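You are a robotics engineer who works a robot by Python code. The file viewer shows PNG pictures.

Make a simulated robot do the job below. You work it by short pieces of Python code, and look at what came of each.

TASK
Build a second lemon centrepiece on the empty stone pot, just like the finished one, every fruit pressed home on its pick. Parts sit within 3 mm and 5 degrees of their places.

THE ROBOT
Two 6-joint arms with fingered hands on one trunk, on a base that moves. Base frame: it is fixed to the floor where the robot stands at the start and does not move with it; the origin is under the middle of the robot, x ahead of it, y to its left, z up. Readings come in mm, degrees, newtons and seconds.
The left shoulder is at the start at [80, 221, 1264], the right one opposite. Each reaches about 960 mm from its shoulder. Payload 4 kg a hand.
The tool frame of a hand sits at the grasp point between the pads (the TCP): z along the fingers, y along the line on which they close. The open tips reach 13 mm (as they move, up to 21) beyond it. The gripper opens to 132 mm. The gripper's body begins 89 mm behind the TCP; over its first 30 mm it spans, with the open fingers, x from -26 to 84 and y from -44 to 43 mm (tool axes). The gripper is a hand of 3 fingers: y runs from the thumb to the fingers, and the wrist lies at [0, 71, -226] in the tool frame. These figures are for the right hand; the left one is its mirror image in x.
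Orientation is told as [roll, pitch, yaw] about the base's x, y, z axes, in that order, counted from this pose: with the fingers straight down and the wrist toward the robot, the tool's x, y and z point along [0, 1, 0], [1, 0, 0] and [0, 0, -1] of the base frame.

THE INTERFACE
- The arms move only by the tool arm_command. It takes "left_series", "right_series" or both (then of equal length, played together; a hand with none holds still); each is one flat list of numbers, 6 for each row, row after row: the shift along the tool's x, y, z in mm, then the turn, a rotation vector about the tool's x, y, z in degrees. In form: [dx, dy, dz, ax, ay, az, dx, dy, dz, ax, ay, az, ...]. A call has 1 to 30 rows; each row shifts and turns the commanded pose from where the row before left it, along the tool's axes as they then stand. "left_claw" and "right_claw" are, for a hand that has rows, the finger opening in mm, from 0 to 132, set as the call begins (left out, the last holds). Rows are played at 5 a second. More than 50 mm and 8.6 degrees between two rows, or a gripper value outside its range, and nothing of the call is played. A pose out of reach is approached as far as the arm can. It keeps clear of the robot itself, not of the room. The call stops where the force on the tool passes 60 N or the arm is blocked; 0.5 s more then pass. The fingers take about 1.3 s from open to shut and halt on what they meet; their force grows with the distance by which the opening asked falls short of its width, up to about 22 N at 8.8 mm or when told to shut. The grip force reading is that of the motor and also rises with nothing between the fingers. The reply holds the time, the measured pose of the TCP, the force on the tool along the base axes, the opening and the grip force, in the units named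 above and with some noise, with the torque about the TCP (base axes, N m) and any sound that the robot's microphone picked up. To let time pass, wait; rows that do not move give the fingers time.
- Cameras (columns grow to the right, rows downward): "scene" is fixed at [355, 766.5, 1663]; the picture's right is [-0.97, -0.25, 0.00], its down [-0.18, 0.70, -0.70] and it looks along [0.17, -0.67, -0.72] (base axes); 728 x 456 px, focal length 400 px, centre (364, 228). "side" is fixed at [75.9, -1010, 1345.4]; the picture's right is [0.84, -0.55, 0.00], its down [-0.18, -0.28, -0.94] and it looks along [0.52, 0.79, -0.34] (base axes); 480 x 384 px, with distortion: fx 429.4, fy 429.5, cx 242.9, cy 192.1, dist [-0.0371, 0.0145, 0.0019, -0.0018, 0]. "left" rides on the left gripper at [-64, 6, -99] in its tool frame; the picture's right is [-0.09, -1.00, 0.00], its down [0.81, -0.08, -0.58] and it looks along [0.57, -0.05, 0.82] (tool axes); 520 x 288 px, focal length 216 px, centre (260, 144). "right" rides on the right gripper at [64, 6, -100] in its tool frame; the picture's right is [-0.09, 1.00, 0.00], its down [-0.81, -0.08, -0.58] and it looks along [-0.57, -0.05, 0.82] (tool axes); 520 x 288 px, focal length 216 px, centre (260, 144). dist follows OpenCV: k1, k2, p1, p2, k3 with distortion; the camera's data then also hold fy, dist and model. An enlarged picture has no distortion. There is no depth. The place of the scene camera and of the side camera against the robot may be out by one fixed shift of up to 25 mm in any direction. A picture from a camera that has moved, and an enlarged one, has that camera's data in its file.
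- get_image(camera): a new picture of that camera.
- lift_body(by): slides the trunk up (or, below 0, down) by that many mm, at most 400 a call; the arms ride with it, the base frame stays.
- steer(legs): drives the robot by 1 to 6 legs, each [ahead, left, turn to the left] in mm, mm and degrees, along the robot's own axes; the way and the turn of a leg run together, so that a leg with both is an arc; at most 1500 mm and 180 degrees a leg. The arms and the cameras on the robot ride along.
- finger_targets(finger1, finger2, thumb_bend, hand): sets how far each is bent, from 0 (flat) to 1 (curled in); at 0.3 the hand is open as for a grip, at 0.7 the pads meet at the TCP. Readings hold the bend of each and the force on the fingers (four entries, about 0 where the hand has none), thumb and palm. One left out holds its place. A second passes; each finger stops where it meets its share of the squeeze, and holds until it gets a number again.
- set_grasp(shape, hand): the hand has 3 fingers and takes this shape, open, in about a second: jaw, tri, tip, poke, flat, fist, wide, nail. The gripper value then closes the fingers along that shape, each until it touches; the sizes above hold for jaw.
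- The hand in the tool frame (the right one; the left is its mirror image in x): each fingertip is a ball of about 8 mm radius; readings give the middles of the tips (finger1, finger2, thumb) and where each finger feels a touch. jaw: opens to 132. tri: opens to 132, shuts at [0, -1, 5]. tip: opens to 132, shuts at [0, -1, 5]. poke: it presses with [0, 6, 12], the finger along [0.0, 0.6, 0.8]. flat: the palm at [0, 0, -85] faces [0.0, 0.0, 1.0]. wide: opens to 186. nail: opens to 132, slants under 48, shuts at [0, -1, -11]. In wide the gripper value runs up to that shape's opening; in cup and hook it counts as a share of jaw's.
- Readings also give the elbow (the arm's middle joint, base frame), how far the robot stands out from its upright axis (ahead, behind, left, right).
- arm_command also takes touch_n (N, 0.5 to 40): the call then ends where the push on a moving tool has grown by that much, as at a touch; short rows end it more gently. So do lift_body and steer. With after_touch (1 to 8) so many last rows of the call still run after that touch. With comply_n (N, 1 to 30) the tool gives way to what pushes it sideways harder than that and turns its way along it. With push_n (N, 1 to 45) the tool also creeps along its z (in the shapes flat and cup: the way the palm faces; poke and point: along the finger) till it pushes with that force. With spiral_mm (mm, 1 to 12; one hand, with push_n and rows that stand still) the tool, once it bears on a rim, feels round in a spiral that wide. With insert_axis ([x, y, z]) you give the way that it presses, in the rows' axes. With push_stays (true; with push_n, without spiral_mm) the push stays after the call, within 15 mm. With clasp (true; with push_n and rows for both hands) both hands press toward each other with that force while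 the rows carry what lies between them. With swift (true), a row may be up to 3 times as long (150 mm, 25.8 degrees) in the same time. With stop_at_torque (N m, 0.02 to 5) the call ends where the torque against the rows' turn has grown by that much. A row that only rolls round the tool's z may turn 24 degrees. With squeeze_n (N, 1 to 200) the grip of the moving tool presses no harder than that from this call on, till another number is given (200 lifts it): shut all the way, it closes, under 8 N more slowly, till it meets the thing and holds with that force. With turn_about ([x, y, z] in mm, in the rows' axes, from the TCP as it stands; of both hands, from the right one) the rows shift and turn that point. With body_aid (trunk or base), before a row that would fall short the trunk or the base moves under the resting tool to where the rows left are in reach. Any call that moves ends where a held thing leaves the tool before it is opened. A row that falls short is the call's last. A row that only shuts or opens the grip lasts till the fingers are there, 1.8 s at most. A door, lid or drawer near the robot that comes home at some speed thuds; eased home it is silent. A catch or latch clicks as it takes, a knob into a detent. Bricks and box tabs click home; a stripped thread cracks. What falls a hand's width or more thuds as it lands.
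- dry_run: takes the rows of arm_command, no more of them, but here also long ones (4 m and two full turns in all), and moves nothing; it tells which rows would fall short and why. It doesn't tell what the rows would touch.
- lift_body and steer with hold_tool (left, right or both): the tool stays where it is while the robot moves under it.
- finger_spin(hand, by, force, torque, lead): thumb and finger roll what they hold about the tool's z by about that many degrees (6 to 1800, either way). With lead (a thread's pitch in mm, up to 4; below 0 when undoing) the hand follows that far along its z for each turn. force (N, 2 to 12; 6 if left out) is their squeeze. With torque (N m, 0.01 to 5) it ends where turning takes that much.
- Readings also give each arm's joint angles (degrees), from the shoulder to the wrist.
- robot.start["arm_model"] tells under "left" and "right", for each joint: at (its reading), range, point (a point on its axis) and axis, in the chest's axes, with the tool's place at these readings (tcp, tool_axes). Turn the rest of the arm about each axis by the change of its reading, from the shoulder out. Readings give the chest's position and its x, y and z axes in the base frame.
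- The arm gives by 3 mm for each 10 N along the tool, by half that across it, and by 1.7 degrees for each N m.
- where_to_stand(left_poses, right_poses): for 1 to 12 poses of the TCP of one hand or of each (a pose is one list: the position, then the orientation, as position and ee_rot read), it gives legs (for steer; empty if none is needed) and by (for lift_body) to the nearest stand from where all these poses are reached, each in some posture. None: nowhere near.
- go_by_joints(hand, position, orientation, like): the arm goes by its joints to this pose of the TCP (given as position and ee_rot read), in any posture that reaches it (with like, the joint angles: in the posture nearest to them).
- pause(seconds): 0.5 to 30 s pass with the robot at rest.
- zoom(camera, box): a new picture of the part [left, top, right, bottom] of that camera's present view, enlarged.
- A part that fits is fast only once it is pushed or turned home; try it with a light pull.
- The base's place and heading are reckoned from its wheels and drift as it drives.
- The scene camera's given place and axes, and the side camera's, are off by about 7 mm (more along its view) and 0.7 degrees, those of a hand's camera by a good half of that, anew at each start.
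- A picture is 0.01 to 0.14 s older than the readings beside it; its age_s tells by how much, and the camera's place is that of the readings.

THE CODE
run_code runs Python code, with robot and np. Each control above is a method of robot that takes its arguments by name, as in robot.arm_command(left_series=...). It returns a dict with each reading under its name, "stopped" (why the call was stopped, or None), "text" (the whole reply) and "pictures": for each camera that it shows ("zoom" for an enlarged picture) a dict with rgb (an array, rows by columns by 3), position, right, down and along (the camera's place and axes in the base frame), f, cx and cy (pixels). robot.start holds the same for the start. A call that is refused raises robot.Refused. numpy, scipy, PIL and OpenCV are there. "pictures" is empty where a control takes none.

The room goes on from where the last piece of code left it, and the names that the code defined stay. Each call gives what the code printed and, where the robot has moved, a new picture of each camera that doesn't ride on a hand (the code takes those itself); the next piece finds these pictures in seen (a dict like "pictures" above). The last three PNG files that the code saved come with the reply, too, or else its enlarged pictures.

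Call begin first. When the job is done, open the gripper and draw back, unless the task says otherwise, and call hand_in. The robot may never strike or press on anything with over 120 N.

Request:
begin()

```text
The code runs in /workdir/runs/start0.
clock: 0.0
left_position: [282.0, 428.8, 735.2]
left_ee_rot: [21.4, -19.5, -3.7]
left_contact_force: [-0.4, -0.3, -0.1]
left_ft_torque: [-0.03, -0.03, -0.01]
left_opening: 131.7
left_grip_force: 0.1
left_shape: jaw
left_bend: [0.3, 0.3, 0.3]
left_finger forces: [0.1, 0.1, 0.0, 0.1, 0.0, 0.1]
left_fingertips: [[-12.2, 73.7, 5.3], [12.2, 73.9, 4.7], [-0.3, -74.8, 3.7]]
left_joint angles: [33.2, -22.9, 0.0, 128.0, -28.3, -110.6, -34.8]
left_elbow: [-14.3, 162.2, 905.2]
right_position: [273.7, -203.0, 1305.9]
right_ee_rot: [0.0, 0.1, -0.1]
right_contact_force: [1.4, 0.2, -0.7]
right_ft_torque: [0.0, 0.0, -0.01]
right_opening: 132.1
right_grip_force: 0.1
right_shape: jaw
right_bend: [0.3, 0.3, 0.3]
right_finger forces: [0.0, 0.1, 0.1, 0.1, 0.0, 0.0]
right_fingertips: [[12.2, 74.5, 4.7], [-12.0, 73.5, 4.9], [0.3, -75.8, 4.0]]
right_joint angles: [-3.8, 75.4, 0.0, 129.7, -2.7, 115.0, 1.8]
right_elbow: [452.9, -198.1, 1204.6]
trunk travel left (down, up): [-517.0, 323.0]
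robot x, y, heading: [0.9, -0.6, -0.0]
stands out: [524.0, 290.0, 448.0, 297.0]
chest position: [2.2, 0.1, 1264.7]
chest axes: [[1.0, 0.0, -0.0018], [0.0, 1.0, -0.0002], [0.0018, 0.0002, 1.0]]
at 0 s; pictures: scene, side
```

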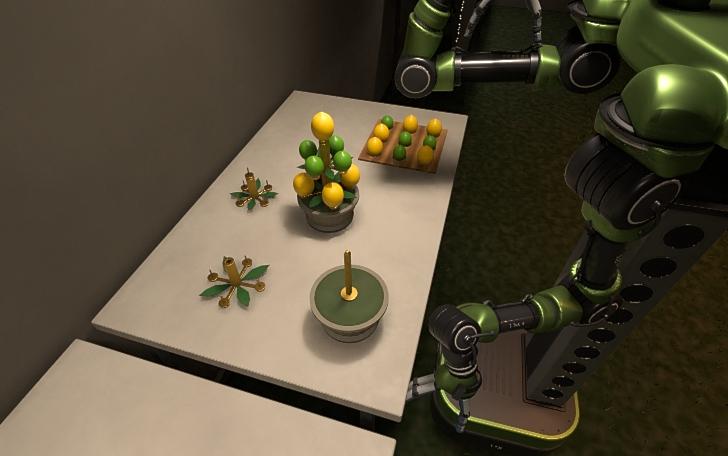

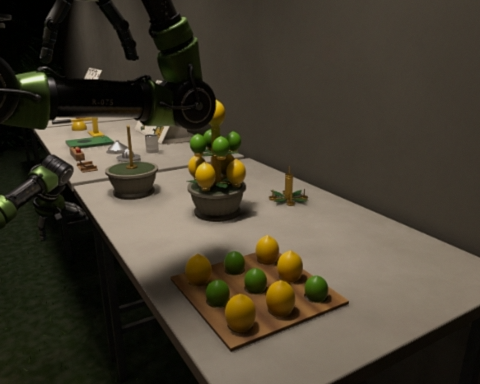

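```python
from PIL import Image
import os
def save(p,name):
    Image.fromarray(np.asarray(p['rgb']).astype(np.uint8)).save(name)
print(robot.start.keys())
print(robot.start['arm_model'])
for i,b in enumerate([[265,100,395,245],[180,150,310,320],[290,235,420,355]]):
    r=robot.zoom(camera='scene',box=b)
    p=r['pictures']['zoom']
    print({k:v for k,v in p.items() if k!='rgb'},p['rgb'].shape)
    save(p,f'z{i}.png')
```

```text
dict_keys(['stopped', 'text', 'clock', 'left_position', 'left_ee_rot', 'left_contact_force', 'left_ft_torque', 'left_opening', 'left_grip_force', 'left_shape', 'left_bend', 'left_finger forces', 'left_fingertips', 'left_joint angles', 'left_elbow', 'right_position', 'right_ee_rot', 'right_contact_force', 'right_ft_torque', 'right_opening', 'right_grip_force', 'right_shape', 'right_bend', 'right_finger forces', 'right_fingertips', 'right_joint angles', 'right_elbow', 'trunk travel left (down, up)', 'robot x, y, heading', 'stands out', 'chest position', 'chest axes', 'pictures', 'arm_model'])
{'left': {'at': [33.2, -22.92, 0.0, 128.01, -28.3, -110.56, -34.84], 'range': [[-107.0, 107.0], [-66.0, 124.0], [0.0, 0.0], [2.0, 147.0], [-164.0, 164.0], [-115.0, 115.0], [-172.0, 172.0]], 'point': [[77.5, 220.6, 103.9], [77.7, 220.6, 0.3], [41.2, 196.6, -103.4], [-14.6, 159.8, -360.0], [82.1, 223.1, -368.0], [269.9, 346.1, -307.1], [245.7, 367.3, -369.2]], 'axis': [[-0.0018, -0.0002, 1.0], [0.5476, -0.8367, 0.0008], [0.0, 0.0, 0.0], [0.5476, -0.8367, 0.0008], [-0.8074, -0.5287, -0.2619], [0.5863, -0.6691, -0.4567], [0.3456, -0.3034, 0.888]], 'slides': [False, False, False, False, False, False, False], 'tcp': [279.5, 428.2, -528.6], 'tool_axes': [[-0.0626, 0.9367, 0.3444], [0.9394, -0.0613, 0.3374], [0.3371, 0.3446, -0.8761]]}, 'right': {'at': [-3.79, 75.36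, 0.0, 129.73, -2.68, 114.98, 1.77], 'range': [[-107.0, 107.0], [-66.0, 124.0], [0.0, 0.0], [2.0, 147.0], [-164.0, 164.0], [-115.0, 115.0], [-172.0, 172.0]], 'point': [[77.5, -221.1, 103.8], [77.7, -221.0, 0.2], [186.4, -213.8, -28.0], [449.4, -196.4, -57.1], [437.2, -197.2, 58.1], [338.4, -203.8, 268.5], [293.5, -203.8, 214.8]], 'axis': [[0.0018, 0.0002, -1.0], [0.0661, -0.9978, -0.0001], [0.0, 0.0, 0.0], [0.0661, -0.9978, -0.0001], [-0.4249, -0.0282, 0.9048], [0.0238, -0.9995, -0.02], [-0.6409, 0.0001, -0.7676]], 'slides': [False, False, False, False, False, False, False], 'tcp': [268.2, -203.8, 42.7], 'tool_axes': [[0.0, 1.0, 0.0002], [1.0, 0.0, 0.0025], [0.0025, 0.0002, -1.0]]}}
{'position': array([ 355. ,  766.5, 1663. ]), 'right': array([-0.9683, -0.2498,  0.    ]), 'down': array([-0.1793,  0.6951, -0.6962]), 'along': array([ 0.1739, -0.6741, -0.7179]), 'f': 1257.8, 'cx': 470.9, 'cy': 402.5, 'age_s': 0.025} (456, 728, 3)
{'position': array([ 355. ,  766.5, 1663. ]), 'right': array([-0.9683, -0.2498,  0.    ]), 'down': array([-0.1793,  0.6951, -0.6962]), 'along': array([ 0.1739, -0.6741, -0.7179]), 'f': 1072.8, 'cx': 683.2, 'cy': 209.2, 'age_s': 0.025} (456, 728, 3)
{'position': array([ 355. ,  766.5, 1663. ]), 'right': array([-0.9683, -0.2498,  0.    ]), 'down': array([-0.1793,  0.6951, -0.6962]), 'along': array([ 0.1739, -0.6741, -0.7179]), 'f': 1519.9, 'cx': 398.2, 'cy': -26.6, 'age_s': 0.025} (456, 728, 3)
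at 0 s; pictures: z0.png, z1.png, z2.png
```

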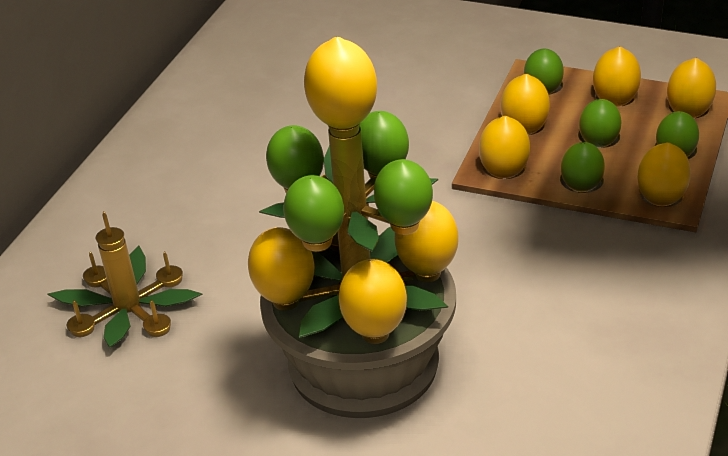

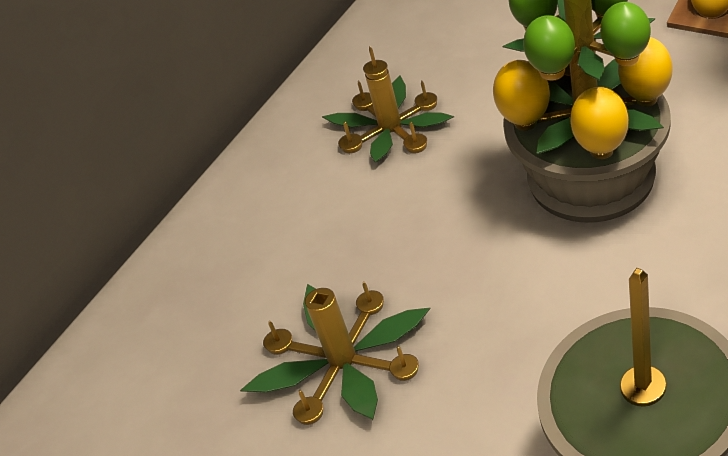

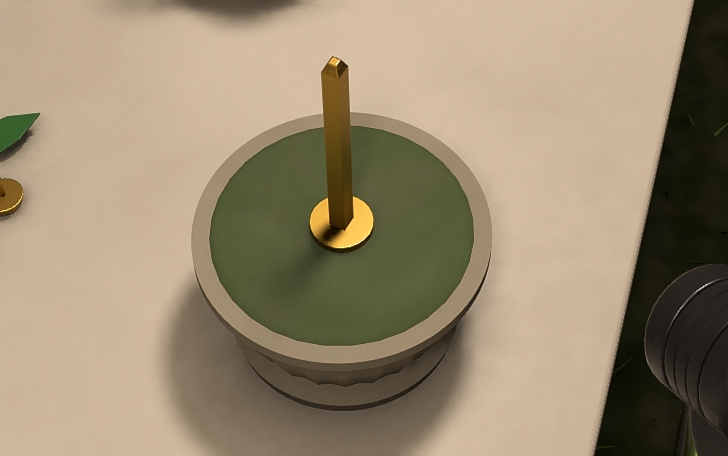

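```python
Z={}
def zoom(cam,b,name):
    r=robot.zoom(camera=cam,box=b)
    p=r['pictures']['zoom']; Z[name]=p
    save(p,name+'.png'); return p
zoom('scene',[190,245,290,315],'a0')
zoom('scene',[210,160,300,220],'a1')
zoom('side',[165,90,325,230],'a2')
```

```text
at 0 s; pictures: a0.png, a1.png, a2.png
```

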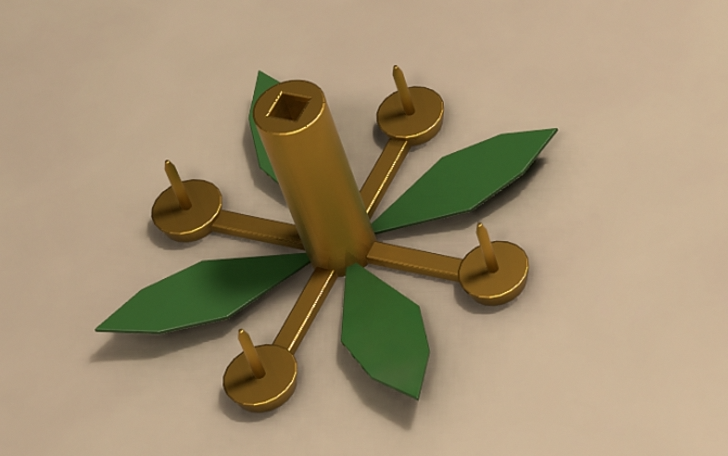

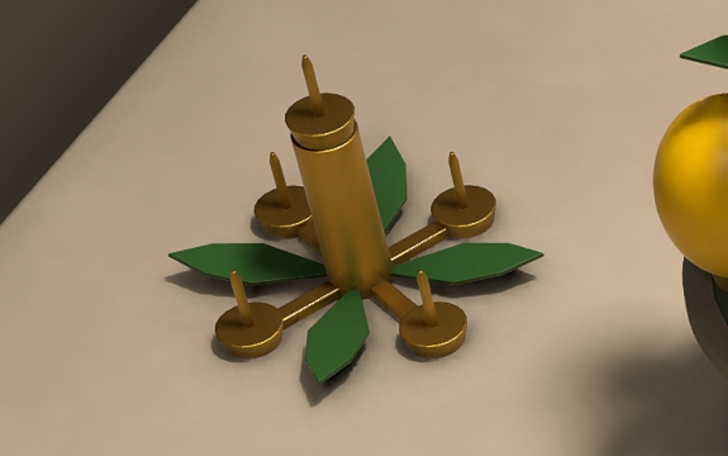

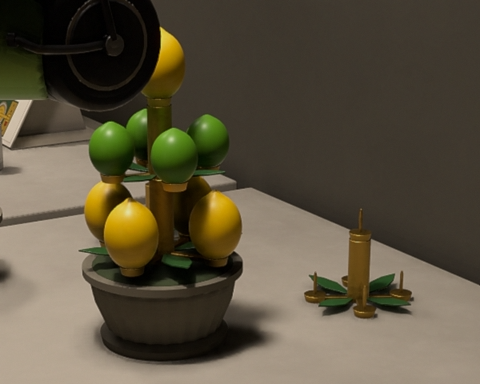

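```python
zoom('side',[165,220,355,360],'b0')
zoom('side',[85,115,185,205],'b1')
zoom('scene',[350,105,460,180],'b2')
for c in ['scene','side']:
    print({k:v for k,v in robot.start['pictures'][c].items() if k!='rgb'})
```

```text
{'position': array([ 355. ,  766.5, 1663. ]), 'right': array([-0.9683, -0.2498,  0.    ]), 'down': array([-0.1793,  0.6951, -0.6962]), 'along': array([ 0.1739, -0.6741, -0.7179]), 'f': 400.0, 'cx': 364.0, 'cy': 228.0, 'age_s': 0.025}
{'position': array([   75.9, -1010. ,  1345.4]), 'right': array([ 0.8368, -0.5475,  0.    ]), 'down': array([-0.1834, -0.2804, -0.9422]), 'along': array([ 0.5159,  0.7884, -0.3351]), 'f': 429.4, 'cx': 242.9, 'cy': 192.1, 'fy': 429.5, 'dist': array([-0.0371,  0.0145,  0.0019, -0.0018,  0.    ]), 'model': 'radial', 'age_s': 0.049}
at 0 s; pictures: b0.png, b1.png, b2.png
```

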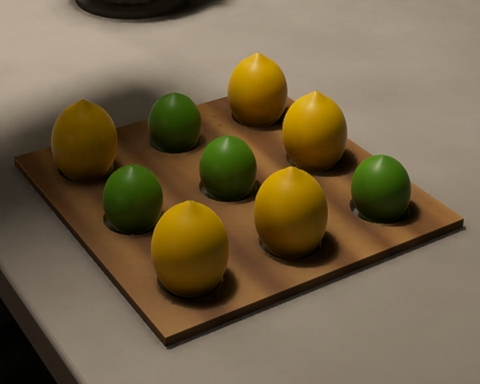

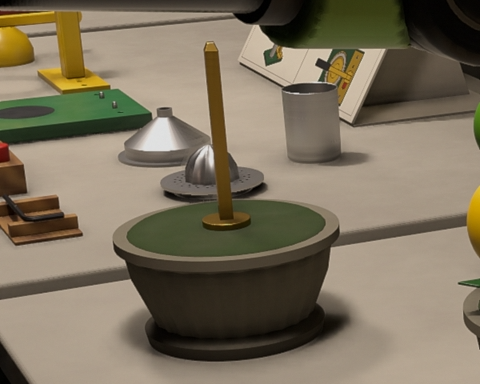

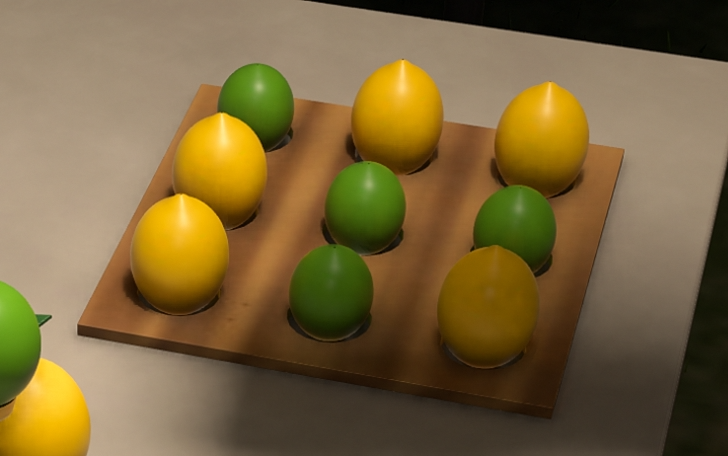

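```python
np.set_printoptions(precision=1,suppress=True,linewidth=160)
def ray(p,u,v):
    d=np.array(p['along'])+np.array(p['right'])*(u-p['cx'])/p['f']+np.array(p['down'])*(v-p['cy'])/p.get('fy',p['f'])
    return np.array(p['position'],float),d/np.linalg.norm(d)
def tri(obs):
    A=np.zeros((3,3));b=np.zeros(3);rs=[ray(*o) for o in obs]
    for o,d in rs:
        M=np.eye(3)-np.outer(d,d);A+=M;b+=M@o
    X=np.linalg.solve(A,b)
    return X,np.array([np.linalg.norm(np.cross(X-o,d)) for o,d in rs])
def onz(p,u,v,z):
    o,d=ray(p,u,v);return o+d*(z-o[2])/d[2]
def proj(p,X):
    q=np.array(X,float)-p['position'];w=q@p['along']
    return np.array([p['cx']+p['f']*(q@p['right'])/w,p['cy']+p.get('fy',p['f'])*(q@p['down'])/w])
S=[(550,82),(403,59),(258,64),(519,186),(368,162),(222,113),(497,246),(335,245),(181,194)]
T=[(190,200),(292,166),(381,155),(133,165),(227,136),(315,91),(83,99),(174,93),(259,52)]
for s,t in zip(S,T): print(tri([(Z['b2'],*s),(Z['b0'],*t)]))
print('tray',tri([(Z['b2'],623,149),(Z['b0'],167,338)]),tri([(Z['b2'],201,85),(Z['b0'],463,219)]),tri([(Z['b2'],552,407),(Z['b0'],14,157)]))
z2={'position': np.array([ 355. ,  766.5, 1663. ]), 'right': np.array([-0.9683, -0.2498,  0.    ]), 'down': np.array([-0.1793,  0.6951, -0.6962]), 'along': np.array([ 0.1739, -0.6741, -0.7179]), 'f': 1519.9, 'cx': 398.2, 'cy': -26.6}
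z0=dict(z2,f=1257.8,cx=470.9,cy=402.5)
print('rod top',tri([(z2,335,60),(Z['b1'],210,43)]))
print('rod base',tri([(z2,341,220),(Z['b1'],226,218)]))
print('hub2 tip',tri([(Z['a1'],305,55),(Z['a2'],361,208)]))
print('hub2 top',tri([(Z['a1'],320,113),(Z['a2'],360,231)]))
print('hub2 cup',tri([(Z['a1'],283,208),(Z['a2'],401,292)]))
print('hub2 cup',tri([(Z['a1'],464,206),(Z['a2'],364,309)]))
print('hub2 cup',tri([(Z['a1'],433,324),(Z['a2'],315,295)]))
```

```text
(array([ 420.7, -480.1,  938.4]), array([2.8, 2.8]))
(array([ 505.4, -483.3,  938.5]), array([2.7, 2.7]))
(array([ 589.8, -485.6,  921.5]), array([2.8, 2.8]))
(array([ 424.4, -396.3,  922.1]), array([3.1, 3.1]))
(array([ 508.4, -398.5,  922. ]), array([3.4, 3.4]))
(array([ 593. , -401.4,  938.4]), array([2.6, 2.6]))
(array([ 426.7, -311.8,  939. ]), array([2.4, 2.4]))
(array([ 511.2, -315.2,  922.4]), array([3., 3.]))
(array([ 597. , -317.7,  938.9]), array([1.9, 1.9]))
tray (array([ 374.7, -524.2,  875.6]), array([3.1, 3.1])) (array([ 633.8, -532.5,  874.6]), array([2.5, 2.5])) (array([ 383.8, -266.2,  877.1]), array([2.9, 2.9]))
rod top (array([ 505.9,  300.2, 1095.8]), array([1.9, 1.9]))
rod base (array([506.3, 301.4, 961.8]), array([1.7, 1.7]))
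hub2 tip (array([894.5, -22.2, 979.2]), array([0.8, 0.8]))
hub2 top (array([894.5, -22.2, 952.1]), array([0.9, 0.9]))
hub2 cup (array([939.2, -46.6, 876.7]), array([0.9, 0.9]))
hub2 cup (array([869.2, -65.4, 876.7]), array([1.4, 1.4]))
hub2 cup (array([851.9,   2.2, 876.2]), array([1.7, 1.7]))
at 0 s; pictures: none, as the robot has not moved
```

```python
for uv in [(187,207),(411,112),(493,269),(260,373)]:
    print(onz(Z['a0'],*uv,876.5))
for z in (940,945,950): print(onz(Z['a0'],289,106,z))
for uv in [(283,208),(464,206),(433,324),(249,326)]:
    print(onz(Z['a1'],*uv,876.5))
sc=robot.start['pictures']['scene']
for uv in [(294,91),(467,116),(402,416),(92,322),(78,339),(395,438)]: print('table',onz(sc,*uv,866))
# model
print('lemon', tri([(z0,429,236),(Z['a2'],131,233)]))
print('lemon', tri([(z0,372,298),(Z['a2'],108,212)]))
print('lemon', tri([(z0,281,265),(Z['a2'],194,207)]))
print('lime', tri([(z0,403,192),(Z['a2'],111,149)]))
print('lime', tri([(z0,381,143),(Z['a2'],174,155)]))
print('lime', tri([(z0,295,157),(Z['a2'],207,141)]))
print('lime', tri([(z0,313,208),(Z['a2'],145,136)]))
print('top', tri([(z0,340,83),(Z['a2'],160,63)]))
for h in ['left','right']:
    r=robot.get_image(camera=h); p=r['pictures'][h]; save(p,h+'.png'); print({k:v for k,v in p.items() if k!='rgb'})
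```

```text
[862.5 281.6 876.5]
[801.5 218.4 876.5]
[739.  279.1 876.5]
[800.1 341.6 876.5]
[808.9 271.  940. ]
[805.8 274.5 945. ]
[802.6 277.9 950. ]
[940.5 -47.7 876.5]
[871.  -66.9 876.5]
[853.7   1.  876.5]
[921.6  19.7 876.5]
table [1027.8 -677.1  866. ]
table [ 316.5 -655.5  866. ]
table [353.2 483.5 866. ]
table [1069.5  458.3  866. ]
table [1069.2  501.8  866. ]
table [358.5 524.8 866. ]
lemon (array([ 596.3,  -31.7, 1003. ]), array([1.2, 1.2]))
lemon (array([ 617.5,   55. , 1001.2]), array([3.1, 3.1]))
lemon (array([705.8,  29.3, 997.8]), array([1.2, 1.2]))
lime (array([ 601.7,   13.8, 1078.6]), array([2.2, 2.2]))
lime (array([ 638.6,  -45.4, 1078.9]), array([1.2, 1.2]))
lime (array([ 699. ,   -9.6, 1078.7]), array([1.5, 1.5]))
lime (array([ 661.5,   50.7, 1078.2]), array([3., 3.]))
top (array([ 651.5,    1.6, 1160.4]), array([0.9, 0.9]))
{'position': array([258.2, 334.2, 802.4]), 'right': array([-0.9, -0. , -0.4]), 'down': array([-0.3,  0.6,  0.8]), 'along': array([ 0.2,  0.8, -0.5]), 'f': 216.1, 'cx': 260.0, 'cy': 144.0, 'age_s': 0.047}
{'position': array([ 279.6, -138.3, 1406.2]), 'right': array([ 1. , -0.1, -0. ]), 'down': array([-0.1, -0.8,  0.6]), 'along': array([-0.1, -0.6, -0.8]), 'f': 216.1, 'cx': 260.0, 'cy': 144.0, 'age_s': 0.033}
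at 0 s; pictures: left.png, right.png
```

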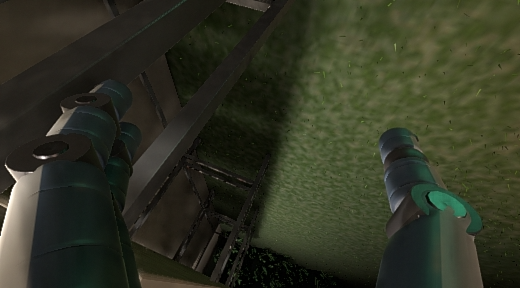

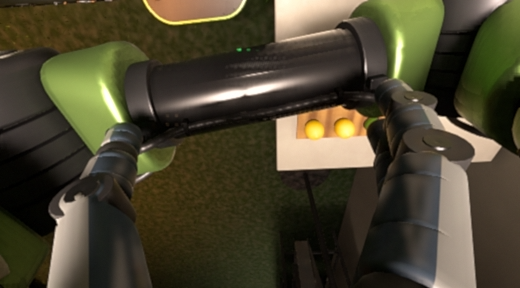

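```python
from scipy.spatial.transform import Rotation as Ro
from scipy.optimize import least_squares
R0=np.array([[0,1,0],[1,0,0],[0,0,-1]],float).T
def Rof(rpy): return Ro.from_euler('xyz',rpy,degrees=True).as_matrix()@R0
def rpyof(R): return Ro.from_matrix(R@R0.T).as_euler('xyz',degrees=True)
st=robot.start
print(Rof(st['left_ee_rot']).T.round(3).tolist())
AM=st['arm_model']
def fk(h,q,chest):
    m=AM[h];R=np.eye(3);t=np.zeros(3);pts=[]
    for i in range(7):
        p=np.array(m['point'][i]);a=np.array(m['axis'][i]);pts.append(R@p+t+chest)
        if np.linalg.norm(a)<.1: continue
        Ri=Ro.from_rotvec(a/np.linalg.norm(a)*np.radians(q[i]-m['at'][i])).as_matrix()
        t=R@(p-Ri@p)+t;R=R@Ri
    return R@np.array(m['tcp'])+t+chest,R@np.array(m['tool_axes']).T,np.array(pts)
IDX=[0,1,3,4,5,6]
def ik(h,P,R,chest,q0):
    rg=np.array(AM[h]['range'])[IDX]
    def f(x):
        q=np.zeros(7);q[IDX]=x;p,r,_=fk(h,q,chest)
        return np.r_[p-P,300*Ro.from_matrix(r@R.T).as_rotvec()]
    x0=np.clip(np.array(q0,float)[IDX],rg[:,0]+.01,rg[:,1]-.01)
    s=least_squares(f,x0,bounds=(rg[:,0],rg[:,1]),max_nfev=60,xtol=1e-4,ftol=1e-4)
    q=np.zeros(7);q[IDX]=s.x;return q,np.linalg.norm(s.fun)
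def ikall(h,P,R,chest):
    out=[]
    for q0 in ([0,30,0,70,0,-40,0],[0,30,0,70,120,60,-120],[0,30,0,70,-120,60,120],[0,30,0,70,0,-60,150],[0,30,0,70,0,-60,-150],[0,30,0,70,0,60,0],[0,30,0,70,150,60,0],[0,30,0,70,-150,60,0]):
        q,e=ik(h,np.array(P,float),R,chest,q0)
        if e<2 and not any(np.abs(q-o).max()<3 for o in out): out.append(q)
    return out
ch=np.array([2,0,1264.7+280])
import time
t=time.time()
for yaw in (180,135,90,45,0,-45,-90,-135):
    print(yaw,[q.round().tolist() for q in ikall('right',[506,301,1030],Rof([0,0,yaw]),ch)])
print(time.time()-t)
print(robot.where_to_stand(right_poses=[[895,-23,930,0,0,180],[801,280,930,0,0,-150],[506,301,1200,0,0,-150],[420,-480,900,0,0,180]]))
```

```text
[[-0.061, 0.937, 0.344], [0.941, -0.061, 0.334], [0.334, 0.344, -0.878]]
180 [[-56.0, 45.0, 0.0, 43.0, 145.0, 67.0, 64.0], [-56.0, 45.0, 0.0, 43.0, -35.0, -67.0, -116.0]]
135 []
90 []
45 []
0 []
-45 []
-90 [[-47.0, 42.0, 0.0, 49.0, 30.0, -62.0, 129.0], [-47.0, 42.0, 0.0, 49.0, -150.0, 63.0, -51.0]]
-135 [[-51.0, 38.0, 0.0, 56.0, -5.0, -54.0, -172.0]]
1.7480320930480957
{'stopped': None, 'text': 'legs: [[225.0, 75.0, 0.0]]\nby: 200.0', 'legs': [[225.0, 75.0, 0.0]], 'by': 200.0, 'pictures': {}}
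at 0 s; pictures: scene, side
```

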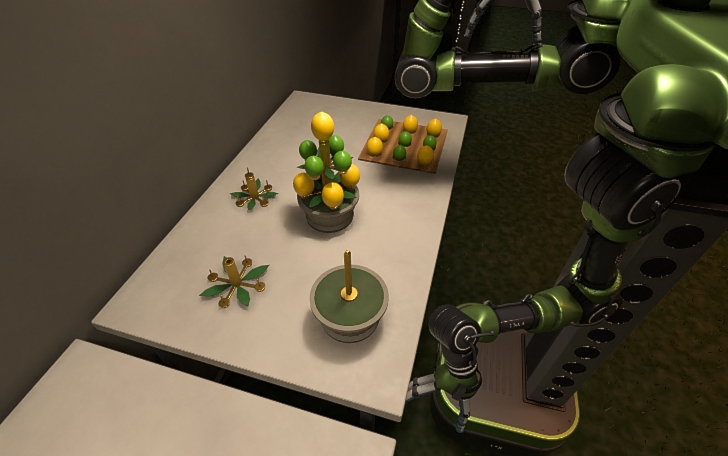

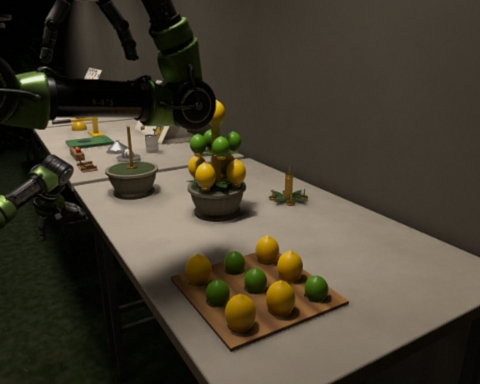

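```python
def rot(a,deg): return Ro.from_rotvec(np.array(a)/np.linalg.norm(a)*np.radians(deg)).as_matrix()
def ang(a,u,v):
    a=a/np.linalg.norm(a);u=u-a*(a@u);v=v-a*(a@v);return np.degrees(np.arctan2(a@np.cross(u,v),u@v))
def wrap(x): return (x+180)%360-180
def aik(h,P,R,chest,lim=True):
    m=AM[h];pt=np.array(m['point']);ax=np.array(m['axis']);at=np.array(m['at']);rg=np.array(m['range'])
    Rt=np.array(m['tool_axes']).T;wl=Rt.T@(pt[5]-np.array(m['tcp']))
    W=np.array(P,float)+R@wl-chest
    S,E,W0=pt[1],pt[3],pt[5]
    fw=np.cross([0,0,1.],ax[1]);fw/=np.linalg.norm(fw)
    d1=ang(ax[0],fw,W-S);R1=rot(ax[0],d1);Wp=R1.T@(W-S)
    l1=np.linalg.norm(E-S);l2=np.linalg.norm(W0-E);D=np.linalg.norm(Wp)
    c=(D*D-l1*l1-l2*l2)/(2*l1*l2)
    if abs(c)>1: return []
    d4=np.degrees(np.arccos(c))-ang(ax[3],E-S,W0-E);R4=rot(ax[3],d4)
    d2=ang(ax[1],E-S+R4@(W0-E),Wp);R2=rot(ax[1],d2)
    M=(R1@R2@R4).T@R@Rt.T
    t=M@ax[6];out=[]
    b=np.degrees(np.arccos(np.clip(t@ax[4]/np.linalg.norm(t)/np.linalg.norm(ax[4]),-1,1)))
    b0=ang(ax[5],ax[4],ax[6])
    for s in (-1,1):
        d6=s*b-b0;R6=rot(ax[5],d6);d5=ang(ax[4],R6@ax[6],t);R5=rot(ax[4],d5)
        d7=ang(ax[6],ax[5],(R5@R6).T@M@ax[5])
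        q=wrap(at+np.array([d1,d2,0,d4,d5,d6,d7]))
        mg=np.minimum(q-rg[:,0],rg[:,1]-q)[IDX].min()
        if mg>0 or not lim: out.append((q,mg))
    return out
print(aik('right',[506,301,1030],Rof([0,0,180]),ch))
for base in ([120,60],[160,100]):
  for lift in (200,300):
    c=np.array([2+base[0],base[1],1264.7+lift]);print('base',base,lift)
    for nm,P in dict(pot=[506,301,1000],potH=[506,301,1220],hub1=[801,280,930],hub2=[895,-23,930],trayN=[426,-312,900],trayF=[590,-485,900]).items():
        for h in ['right','left']:
            s=''
            for yaw in range(-180,180,15):
                o=aik(h,P,Rof([0,0,yaw]),c);k=[q[5]<0 for q,m in o if m>4]
                s+='B' if len(k)==2 else '.' if not k else 'n' if k[0] else 'p'
            print(f'{nm:6s}{h:6s}',s,end='   ')
        print()
print([onz(sc,u,v,200) for u,v in [(436,395),(470,425),(570,430)]])
zoom('scene',[400,300,600,456],'base')
```

```text
[(array([ -55.8,   44.7,    0. ,   43.2,  -35.1,  -67.2, -116.3]), np.float64(41.22277561952683)), (array([-55.8,  44.7,   0. ,  43.2, 144.9,  67.2,  63.7]), np.float64(19.138668054116124))]
base [120, 60] 200
pot   right  BBnn.nBBBBB...........BB   pot   left   .nBBBB..............BBBn   
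potH  right  .Bn..nB.................   potH  left   ........................   
hub1  right  ........................   hub1  left   .nBBBBBBB.......BBBBBBBn   
hub2  right  n.nB...................B   hub2  left   ........................   
trayN right  BBBBB...........BBBBBn.n   trayN left   BB............BBBBn.nBBB   
trayF right  BBBBB.........BBBBBBn.nn   trayF left   ........................   
base [120, 60] 300
pot   right  BBBn.nBBBBBBB.......BBBB   pot   left   .nBBBBB...........BBBBBn   
potH  right  BBn..nBBB..............B   potH  left   ........................   
hub1  right  ........................   hub1  left   .nBBBB.............BBBBn   
hub2  right  ........................   hub2  left   ........................   
trayN right  BBBBBB........BBBBBBBn.B   trayN left   ..................BnnB..   
trayF right  BBBBBBBn....BBBBBBBBB.nB   trayF left   ........................   
base [160, 100] 200
pot   right  BBBn.nBBBB............BB   pot   left   .nBBB..............BBBBn   
potH  right  ........................   potH  left   ........................   
hub1  right  Bn.nBB.................B   hub1  left   .nBBBBBB........BBBBBBBn   
hub2  right  n.nBBB..............BBBB   hub2  left   ........................   
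trayN right  BBBB...........BBBBBn.nB   trayN left   ...............BBBn.nBBB   
trayF right  BBBBB.........BBBBBBn.nB   trayF left   ........................   
base [160, 100] 300
pot   right  BBBn.nBBBBBB.........BBB   pot   left   .nBBBB............BBBBBn   
potH  right  BBB..nBBB...............   potH  left   ........................   
hub1  right  ........................   hub1  left   .nBBBBBB.........BBBBBBn   
hub2  right  nn......................   hub2  left   ........................   
trayN right  BBBBB.........BBBBBBn.nB   trayN left   ........................   
trayF right  BBBBBBBn...nBBBBBBBBn.nB   trayF left   ........................   
[array([245.8, 144.4, 200. ]), array([119.2, 217.6, 200. ]), array([-213.1,  148.6,  200. ])]
at 0 s; pictures: base.png
```

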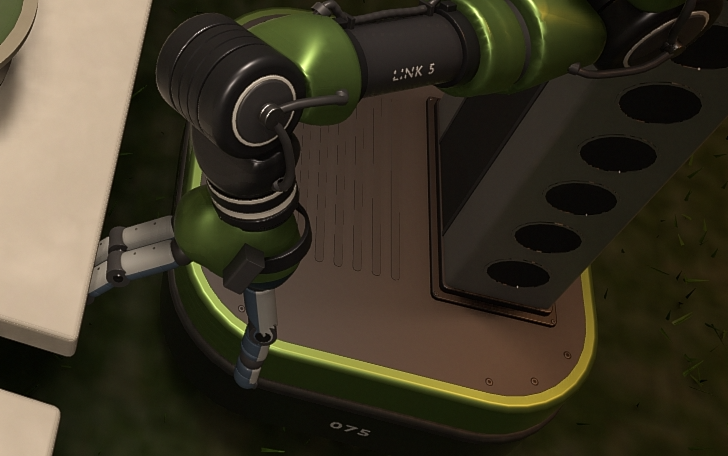

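```python
L=dict(robot.start)
def upd(r):
    global L
    for k,v in r.items():
        if k not in('pictures',): L[k]=v
    return r
def pose(h): return np.array(L[h+'_position'],float),Rof(L[h+'_ee_rot'])
def chest(): return np.array(L['chest position'],float)
def rows_to(P0,Ra,wps,step=30,dstep=6):
    rows=[];P=np.array(P0,float);R=Ra.copy()
    for Pt,Rt in wps:
        Pt=np.array(Pt,float);Rt=R if Rt is None else Rt
        rv=Ro.from_matrix(R.T@Rt).as_rotvec()
        n=int(max(1,np.ceil(np.linalg.norm(Pt-P)/step),np.ceil(np.degrees(np.linalg.norm(rv))/dstep)))
        d=(Pt-P)/n
        for i in range(n):
            rows.append(np.r_[R.T@d,np.degrees(rv)/n]);R=R@Ro.from_rotvec(rv/n).as_matrix()
        P=Pt
    return rows
def flat(rows): return [float(x) for r in rows for x in r]
def brief(h,r=None):
    print(h,'t',L['clock'],'pos',L[h+'_position'],'rot',L[h+'_ee_rot'],'F',L[h+'_contact_force'],'T',L[h+'_ft_torque'],'open',L[h+'_opening'],'grip',L[h+'_grip_force'],'q',L[h+'_joint angles'],'chest',L['chest position'],'stopped',L.get('stopped'))
def cmd(h,rows,claw=None,**kw):
    a={h+'_series':flat(rows)}
    if claw is not None: a[h+'_claw']=float(claw)
    return upd(robot.arm_command(**a,**kw))
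def path(h,wps,claw=None,step=30,dstep=6,quiet=False,**kw):
    P0,Ra=pose(h);rows=rows_to(P0,Ra,wps,step,dstep)
    for i in range(0,len(rows),30):
        r=cmd(h,rows[i:i+30],claw if i==0 else None,**kw)
        if r['stopped']: break
    if not quiet: brief(h)
    return r
def move(h,P,R=None,**kw): return path(h,[(P,R)],**kw)
def dry(h,wps,step=30,dstep=6):
    P0,Ra=pose(h);rows=rows_to(P0,Ra,wps,step,dstep)
    if len(rows)>30: rows=rows_to(P0,Ra,wps,1e4,170)
    return robot.dry_run(**{h+'_series':flat(rows)})['text']
P,R=pose('left')
print(dry('left',[(P+[-90,40,0],None)]))
r=move('left',P+[-90,40,0],step=20)
print(r['text'])
print(r['pictures'].keys())
```

```text
left hand would fall short: row 1, 2, 3, 4 (row 1: the arm would meet the robot's body; short by 14.0 mm and 0.0 degrees; the last pose is in reach with the trunk moved by -100.0 mm; with body_aid the robot looks for a place from which the rows are in reach)
left fingertips at the last pose, as now bent (base frame): [[263.0, 454.0, 751.0], [262.0, 477.0, 759.0], [122.0, 474.0, 706.0]]
left t 1.1 pos [271.6, 433.9, 734.8] rot [21.4, -19.5, -3.7] F [-0.6, -0.9, 0.2] T [0.03, -0.01, -0.03] open 131.7 grip 0.0 q [35.8, -24.0, 0.0, 128.8, -28.4, -109.1, -37.1] chest [2.2, 0.1, 1264.7] stopped None
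clock: 1.1
left_position: [271.6, 433.9, 734.8]
left_ee_rot: [21.4, -19.5, -3.7]
left_contact_force: [-0.6, -0.9, 0.2]
left_ft_torque: [0.03, -0.01, -0.03]
left_opening: 131.7
left_grip_force: 0.0
left_shape: jaw
left_bend: [0.3, 0.3, 0.3]
left_finger forces: [0.1, 0.0, 0.1, 0.1, 0.0, 0.0]
left_fingertips: [[-12.2, 73.7, 5.3], [12.2, 73.9, 4.7], [-0.3, -74.8, 3.7]]
left_joint angles: [35.8, -24.0, 0.0, 128.8, -28.4, -109.1, -37.1]
left_elbow: [-16.2, 150.8, 904.2]
left hand out of reach, approached as far as the arm can: row 1 (row 1: the arm would meet the robot's body; short by 7.0 mm and 0.0 degrees)
right_position: [274.2, -203.0, 1305.5]
right_ee_rot: [0.0, 0.1, -0.1]
right_contact_force: [-0.3, 0.2, -0.1]
right_ft_torque: [0.0, -0.04, 0.0]
right_opening: 132.1
right_grip_force: 0.1
right_shape: jaw
right_bend: [0.3, 0.3, 0.3]
right_finger forces: [0.1, 0.0, 0.0, 0.0, 0.0, 0.0]
right_fingertips: [[12.2, 74.5, 4.7], [-12.0, 73.5, 4.9], [0.3, -75.8, 4.0]]
right_joint angles: [-3.8, 75.2, 0.0, 129.7, -2.7, 115.1, 1.8]
right_elbow: [449.3, -195.8, 1202.9]
left joints allow a turn about the tool's z of: [0.0, -20.0]
trunk travel left (down, up): [-517.0, 323.0]
robot x, y, heading: [0.9, -0.6, -0.0]
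stands out: [524.0, 290.0, 452.0, 297.0]
chest position: [2.2, 0.1, 1264.7]
chest axes: [[1.0, 0.0, -0.0018], [0.0, 1.0, -0.0002], [0.0018, 0.0002, 1.0]]
dict_keys([])
at 1 s; pictures: scene, side
```

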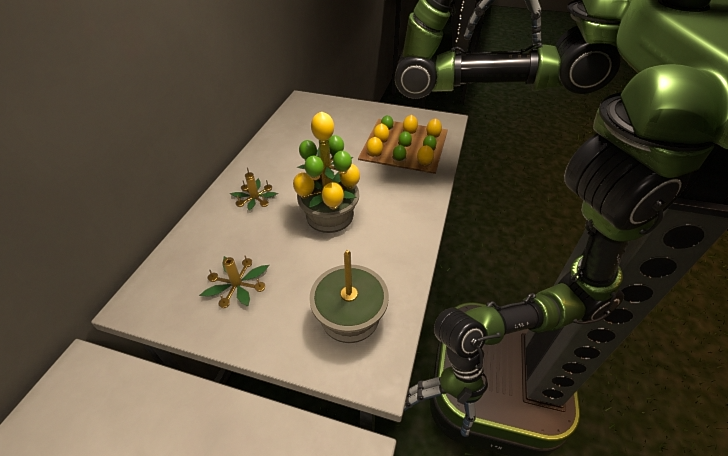

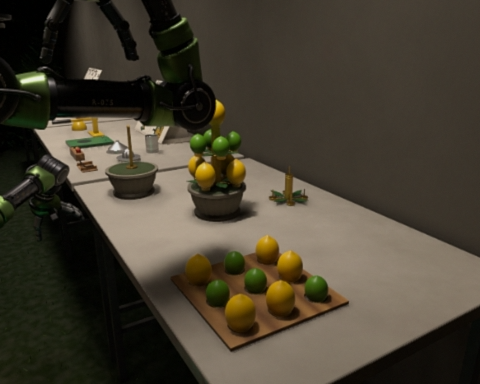

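```python
def jpath(h,q1,n=10):
    q0=np.array(L[h+'_joint angles']);c=chest()
    return [fk(h,q0+(np.array(q1)-q0)*k/n,c)[:2] for k in range(1,n+1)]
q=np.array(L['left_joint angles']);print(fk('left',q,chest())[0],L['left_position'])
qa=q+[25,8,0,-5,0,0,0]
w=jpath('left',qa,5)
for p,R in w: print(p,p+R@[12,74,5],p+R@[-12,74,5])
print(dry('left',w))
```

```text
[270.5 433.1 736.5] [271.6, 433.9, 734.8]
[260.2 456.5 737.5] [329.5 470.8 762.9] [333.  448.6 754.5]
[247.3 479.7 738.8] [314.8 499.8 764.8] [320.3 478.1 756.3]
[231.6 502.5 740.4] [297.  528.2 767. ] [304.4 507.1 758.4]
[213.1 524.4 742.3] [275.9 555.5 769.5] [285.2 535.1 760.8]
[192.  545.2 744.4] [251.6 581.4 772.3] [262.7 562.  763.5]
every row is in reach
left fingertips at the last pose, as now bent (base frame): [[261.0, 561.0, 763.0], [250.0, 581.0, 772.0], [126.0, 522.0, 713.0]]
at 1 s; pictures: scene, side
```

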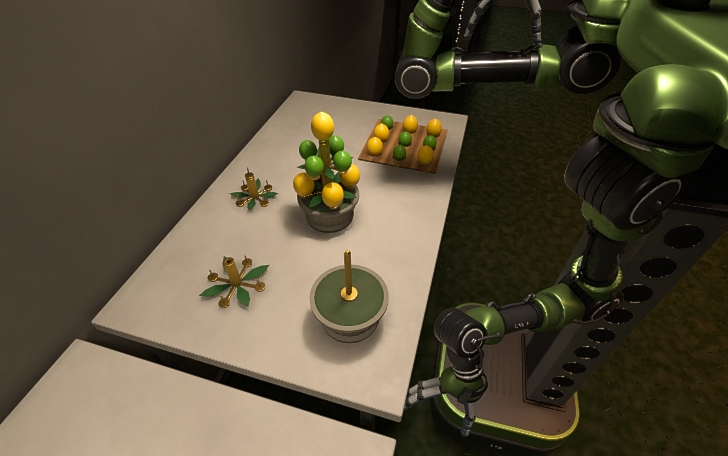

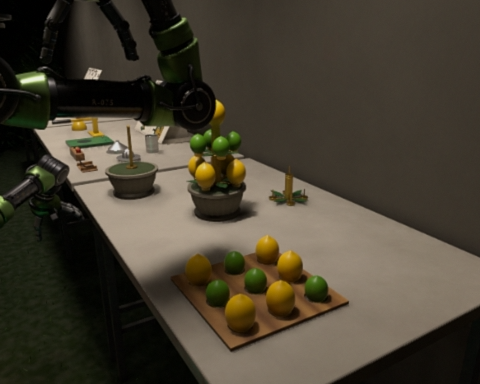

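```python
r=path('left',w)
if np.linalg.norm(pose('left')[0]-w[-1][0])<10:
    r=upd(robot.lift_body(by=290)); brief('left'); brief('right'); print(L['trunk travel left (down, up)'])
```

```text
left t 2.8 pos [190.1, 544.6, 744.4] rot [23.5, -21.9, 20.6] F [0.3, -0.1, -0.8] T [0.01, 0.01, -0.01] open 131.7 grip 0.1 q [61.1, -16.3, 0.0, 124.3, -28.3, -109.0, -37.3] chest [2.2, 0.3, 1264.7] stopped None
left t 6.9 pos [192.0, 544.9, 1034.9] rot [23.5, -21.8, 20.6] F [0.5, 0.6, -0.2] T [0.0, -0.02, -0.01] open 131.7 grip 0.0 q [61.1, -16.2, 0.0, 124.6, -28.5, -109.4, -37.5] chest [2.4, 0.0, 1550.1] stopped None
right t 6.9 pos [272.8, -202.9, 1594.5] rot [0.0, 0.1, -0.1] F [-0.9, 0.3, 0.4] T [0.01, -0.02, -0.01] open 132.1 grip 0.1 q [-3.9, 75.7, 0.0, 129.5, -2.7, 114.8, 1.8] chest [2.4, 0.0, 1550.1] stopped None
[-807.0, 33.0]
at 7 s; pictures: scene, side
```

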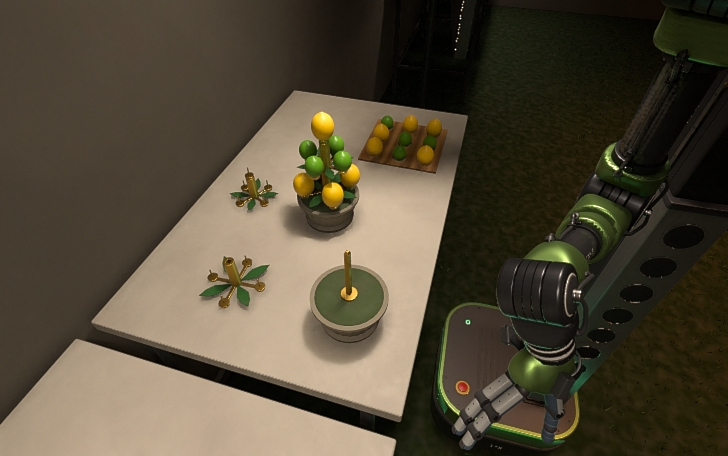

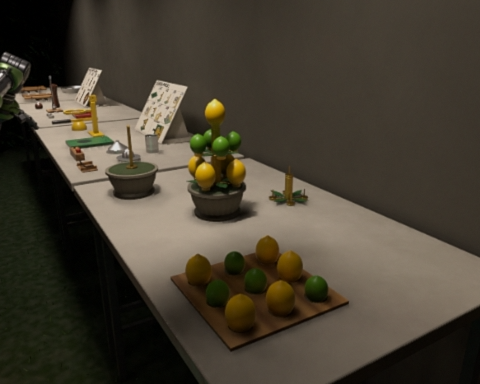

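```python
def gam(p,name,g=0.5):
    a=(255*(np.asarray(p['rgb'])/255.)**g).astype(np.uint8);Image.fromarray(a).save(name)
p=robot.zoom(camera='side',box=[0,170,260,384])['pictures']['zoom'];gam(p,'u0.png',0.45)
p=robot.zoom(camera='scene',box=[300,300,520,456])['pictures']['zoom'];gam(p,'u1.png',0.55)
zoom('scene',[310,240,390,310],'rod')
```

```text
at 7 s; pictures: u0.png, u1.png, rod.png
```

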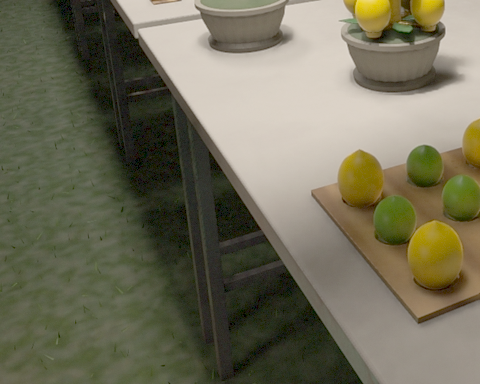

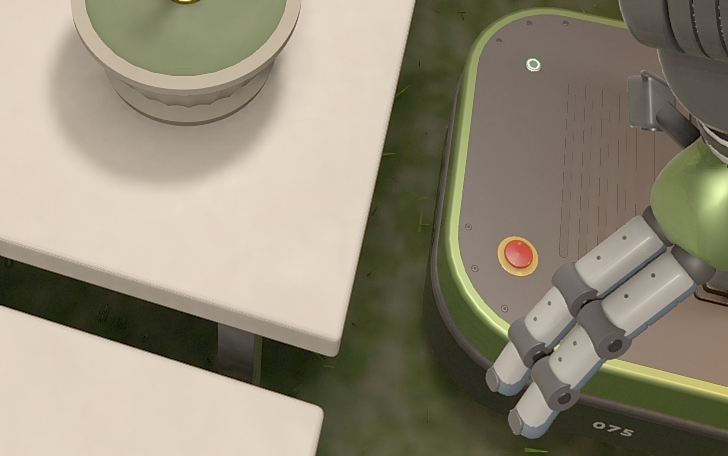

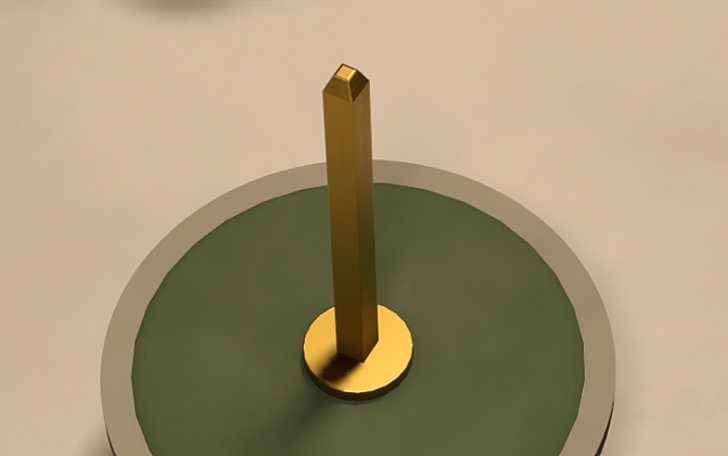

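```python
for pts,z in (([(337,353),(362,362),(378,341)],962),([(323,91),(352,101),(370,80)],1088)):
    a,b,c=[onz(Z['rod'],*uv,z) for uv in pts]
    print((a+c)/2,np.linalg.norm(b-a),np.linalg.norm(c-b),np.degrees(np.arctan2(*(b-a)[1::-1]))%90,np.degrees(np.arctan2(*(c-b)[1::-1]))%90,np.degrees(np.arctan2(*(c-a)[1::-1]))%90-45)
def yawmap(h,P,c,mg=4):
    s=''
    for yaw in range(-180,180,10):
        o=aik(h,P,Rof([0,0,yaw]),c);k=[q[5]<0 for q,m in o if m>mg]
        s+='B' if len(k)==2 else '.' if not k else 'n' if k[0] else 'p'
        if yaw%90==80: s+='|'
    return s
for base,lift in (([120,100],300),([160,100],300),([160,160],300)):
    c=np.array([2+base[0],base[1],1264.7+lift]);print('base',base,lift)
    for nm,P in dict(pot=[506,301,1000],potM=[506,301,1120],potT=[506,301,1200],potH=[506,301,1240],hub1=[801,280,930],trayN=[426,-312,900],trayF=[590,-485,900]).items():
        print(f'{nm:6s}',yawmap('right',P,c),'  ',yawmap('left',P,c))
```

```text
[507.5 301.7 962. ] 8.870611458281246 9.551771293860565 81.37690221396738 73.01187738824744 -10.976474019578717
[ 508.3  298.4 1088. ] 9.292708721171612 9.4045482450795 80.48699176666904 72.30333248289547 -13.307881196711634
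base [120, 100] 300
pot    BBBnn..nB|BBBBBBBB.|.........|...BBBBBB|    .nBBBBBBB|B........|.........|BBBBBBBn.|
potM   BBBnn..nn|BBBBBB...|.........|......BBB|    .nnBBBB..|.........|.........|..BBBBBn.|
potT   BBBnn..nn|BBBB.....|.........|........B|    .........|.........|.........|.........|
potH   BBBn...nn|BBB......|.........|.........|    .........|.........|.........|.........|
hub1   .........|.........|.........|.........|    .nBBBBBB.|.........|.........|.BBBBBBn.|
trayN  BBBBBBBB.|.........|...BBBBBB|BBBBn.nBB|    .........|.........|.........|.........|
trayF  BBBBBBBB.|.........|..BBBBBBB|BBBn..nBB|    .........|.........|.........|.........|
base [160, 100] 300
pot    BBBBn..nn|BBBBBBBB.|.........|....BBBBB|    .nBBBBBBB|.........|.........|BBBBBBBn.|
potM   BBBnn..nn|BBBBBB...|.........|.......BB|    ...BBBB..|.........|.........|..BBBB...|
potT   BBBBn...n|BBBB.....|.........|.........|    .........|.........|.........|.........|
potH   .BBBn...n|BBB......|.........|.........|    .........|.........|.........|.........|
hub1   .........|.........|.........|.........|    .nBBBBBBB|BB.......|.......BB|BBBBBBBn.|
trayN  BBBBBBBB.|.........|..BBBBBBB|BBBn..nBB|    .........|.........|.........|.........|
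trayF  BBBBBBBBB|Bnn....nB|BBBBBBBBB|BBBn..nBB|    .........|.........|.........|.........|
base [160, 160] 300
pot    BBBnn..nB|BBBBBBB..|.........|....BBBBB|    nBBBBBBB.|.........|.......BB|BBBBBBn..|
potM   BBBnn..nn|BBBBB....|.........|.......BB|    nBBBBB...|.........|.........|.BBBBnn..|
potT   BBBn...nn|BBB......|.........|.........|    .........|.........|.........|.........|
potH   .BBn....B|BB.......|.........|.........|    .........|.........|.........|.........|
hub1   .Bn.nB...|.........|.........|.........|    nnBBBBBBB|B........|.......BB|BBBBBBnn.|
trayN  BBBBBBB..|.........|.BBBBBBBB|BBn..nBBB|    .........|.........|.........|.........|
trayF  BBBBBB...|.........|...BBBBBB|BBBn.nBBB|    .........|.........|.........|.........|
at 7 s; pictures: none, as the robot has not moved
```

```python
q=np.array(L['left_joint angles']);w=jpath('left',[88,-5,0,112,-28,-100,-37],6)
print([p for p,R in w]);t=dry('left',w);print(t)
if t.startswith('every'): path('left',w)
Pt=[470,-380,1180];Rt=Rof([0,0,120])
o=aik('right',Pt,Rt,chest());print(o)
qn=[q for q,m in o if q[5]<0][0]
print([p.round() for p,R in jpath('right',qn,8)])
r=upd(robot.go_by_joints(hand='right',position=Pt,orientation=[0,0,120],like=[float(x) for x in qn]));brief('right')
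p=robot.get_image(camera='right')['pictures']['right'];save(p,'right.png')
```

```text
[array([ 171.8,  568. , 1032. ]), array([ 150.7,  590.5, 1030.7]), array([ 126.6,  611.6, 1029.9]), array([  99.7,  631.2, 1029.5]), array([  70.1,  648.8, 1029.7]), array([  37.9,  664.1, 1030.4])]
every row is in reach
left fingertips at the last pose, as now bent (base frame): [[95.0, 705.0, 1054.0], [78.0, 717.0, 1064.0], [-14.0, 623.0, 992.0]]
left t 10.0 pos [37.3, 665.3, 1029.3] rot [29.8, -26.8, 40.9] F [-0.4, -0.4, -0.1] T [0.02, -0.02, 0.0] open 131.7 grip 0.1 q [88.5, -5.3, 0.0, 112.2, -27.5, -99.3, -37.3] chest [2.3, 1.9, 1551.4] stopped None
[(array([  15.7,    9.7,    0. ,  125.6,  -27.4, -102.9, -149.9]), np.float64(12.130479675731735)), (array([ 15.7,   9.7,   0. , 125.6, 152.6, 102.9,  30.1]), np.float64(11.447562117398434))]
[array([ 193., -167., 1646.]), array([ 196., -133., 1752.]), array([ 304., -126., 1844.]), array([ 479., -163., 1849.]), array([ 637., -240., 1735.]), array([ 697., -326., 1533.]), array([ 629., -380., 1322.]), array([ 470., -380., 1180.])]
right t 18.7 pos [470.5, -380.2, 1180.0] rot [-0.1, -0.1, 120.1] F [0.2, -0.7, -0.2] T [0.03, 0.03, 0.02] open 132.1 grip 0.0 q [15.6, 9.8, 0.0, 125.9, -27.4, -103.2, -149.8] chest [2.6, 0.3, 1551.4] stopped None
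at 19 s; pictures: scene, side, right.png
```

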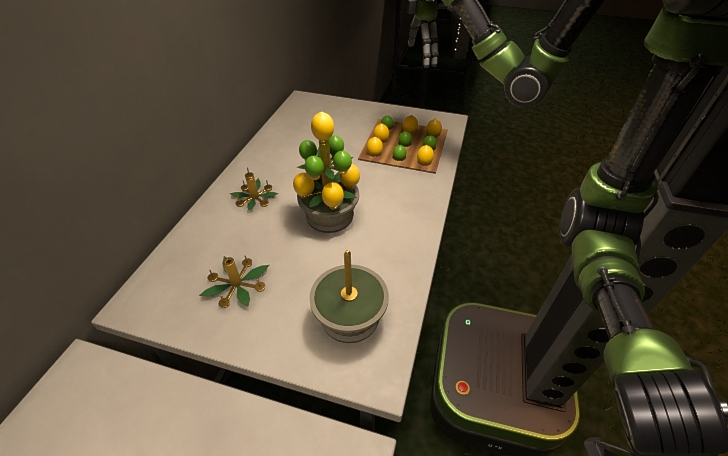

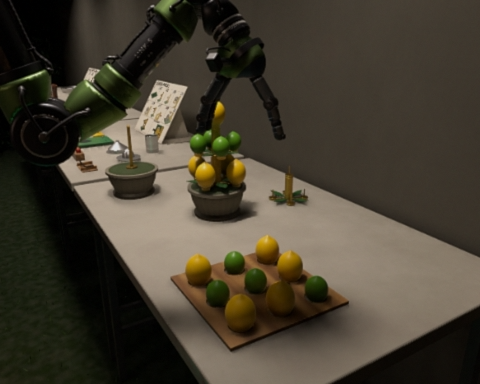

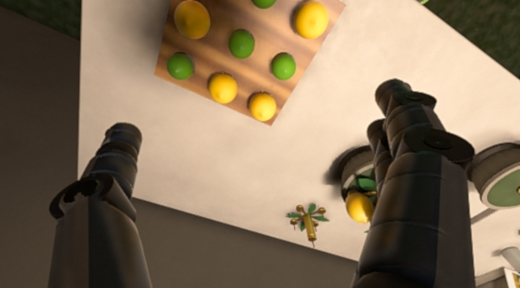

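```python
r=upd(robot.steer(legs=[[140,110,0]]));brief('right');print(L['robot x, y, heading'],L['stands out'],L['chest axes'])
c=chest()
for nm,P in dict(pot=[506,301,1000],potM=[506,301,1120],potT=[506,301,1200],potH=[506,301,1240],trayN=[426,-312,900],trayF=[590,-485,900]).items():
    print(f'{nm:6s}',yawmap('right',P,c+[0,0,30]))
for dz in (-60,-100,-140): print(dz,yawmap('right',[801,280,930],c+[0,0,dz]))
```

```text
right t 21.1 pos [607.0, -271.5, 1179.8] rot [-0.2, -0.1, 120.0] F [0.2, -1.2, -0.5] T [0.03, -0.01, 0.0] open 132.1 grip 0.1 q [15.7, 9.7, 0.0, 126.0, -27.4, -103.2, -149.8] chest [137.8, 109.5, 1550.7] stopped None
[139.2, 109.4, -0.0] [520.0, 290.0, 730.0, 460.0] [[1.0, -0.001, -0.0006], [0.001, 1.0, 0.0002], [0.0006, -0.0002, 1.0]]
pot    BBBBn..nB|BBBBBBBBB|.........|...BBBBBB|
potM   BBBnn..nn|BBBBBB...|.........|......BBB|
potT   BBBnn..nn|BBBB.....|.........|........B|
potH   BBBnn..nn|BBB......|.........|.........|
trayN  BBBBBBBBB|.........|..BBBBBBB|BBBnn.nBB|
trayF  BBBBBBB..|.........|...BBBBBB|BBBn..nBB|
-60 ..n..B...|.........|.........|.........|
-100 BBn..nBBB|.........|.........|........B|
-140 Bnn..nBBB|B........|.........|.......BB|
at 21 s; pictures: scene, side
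```

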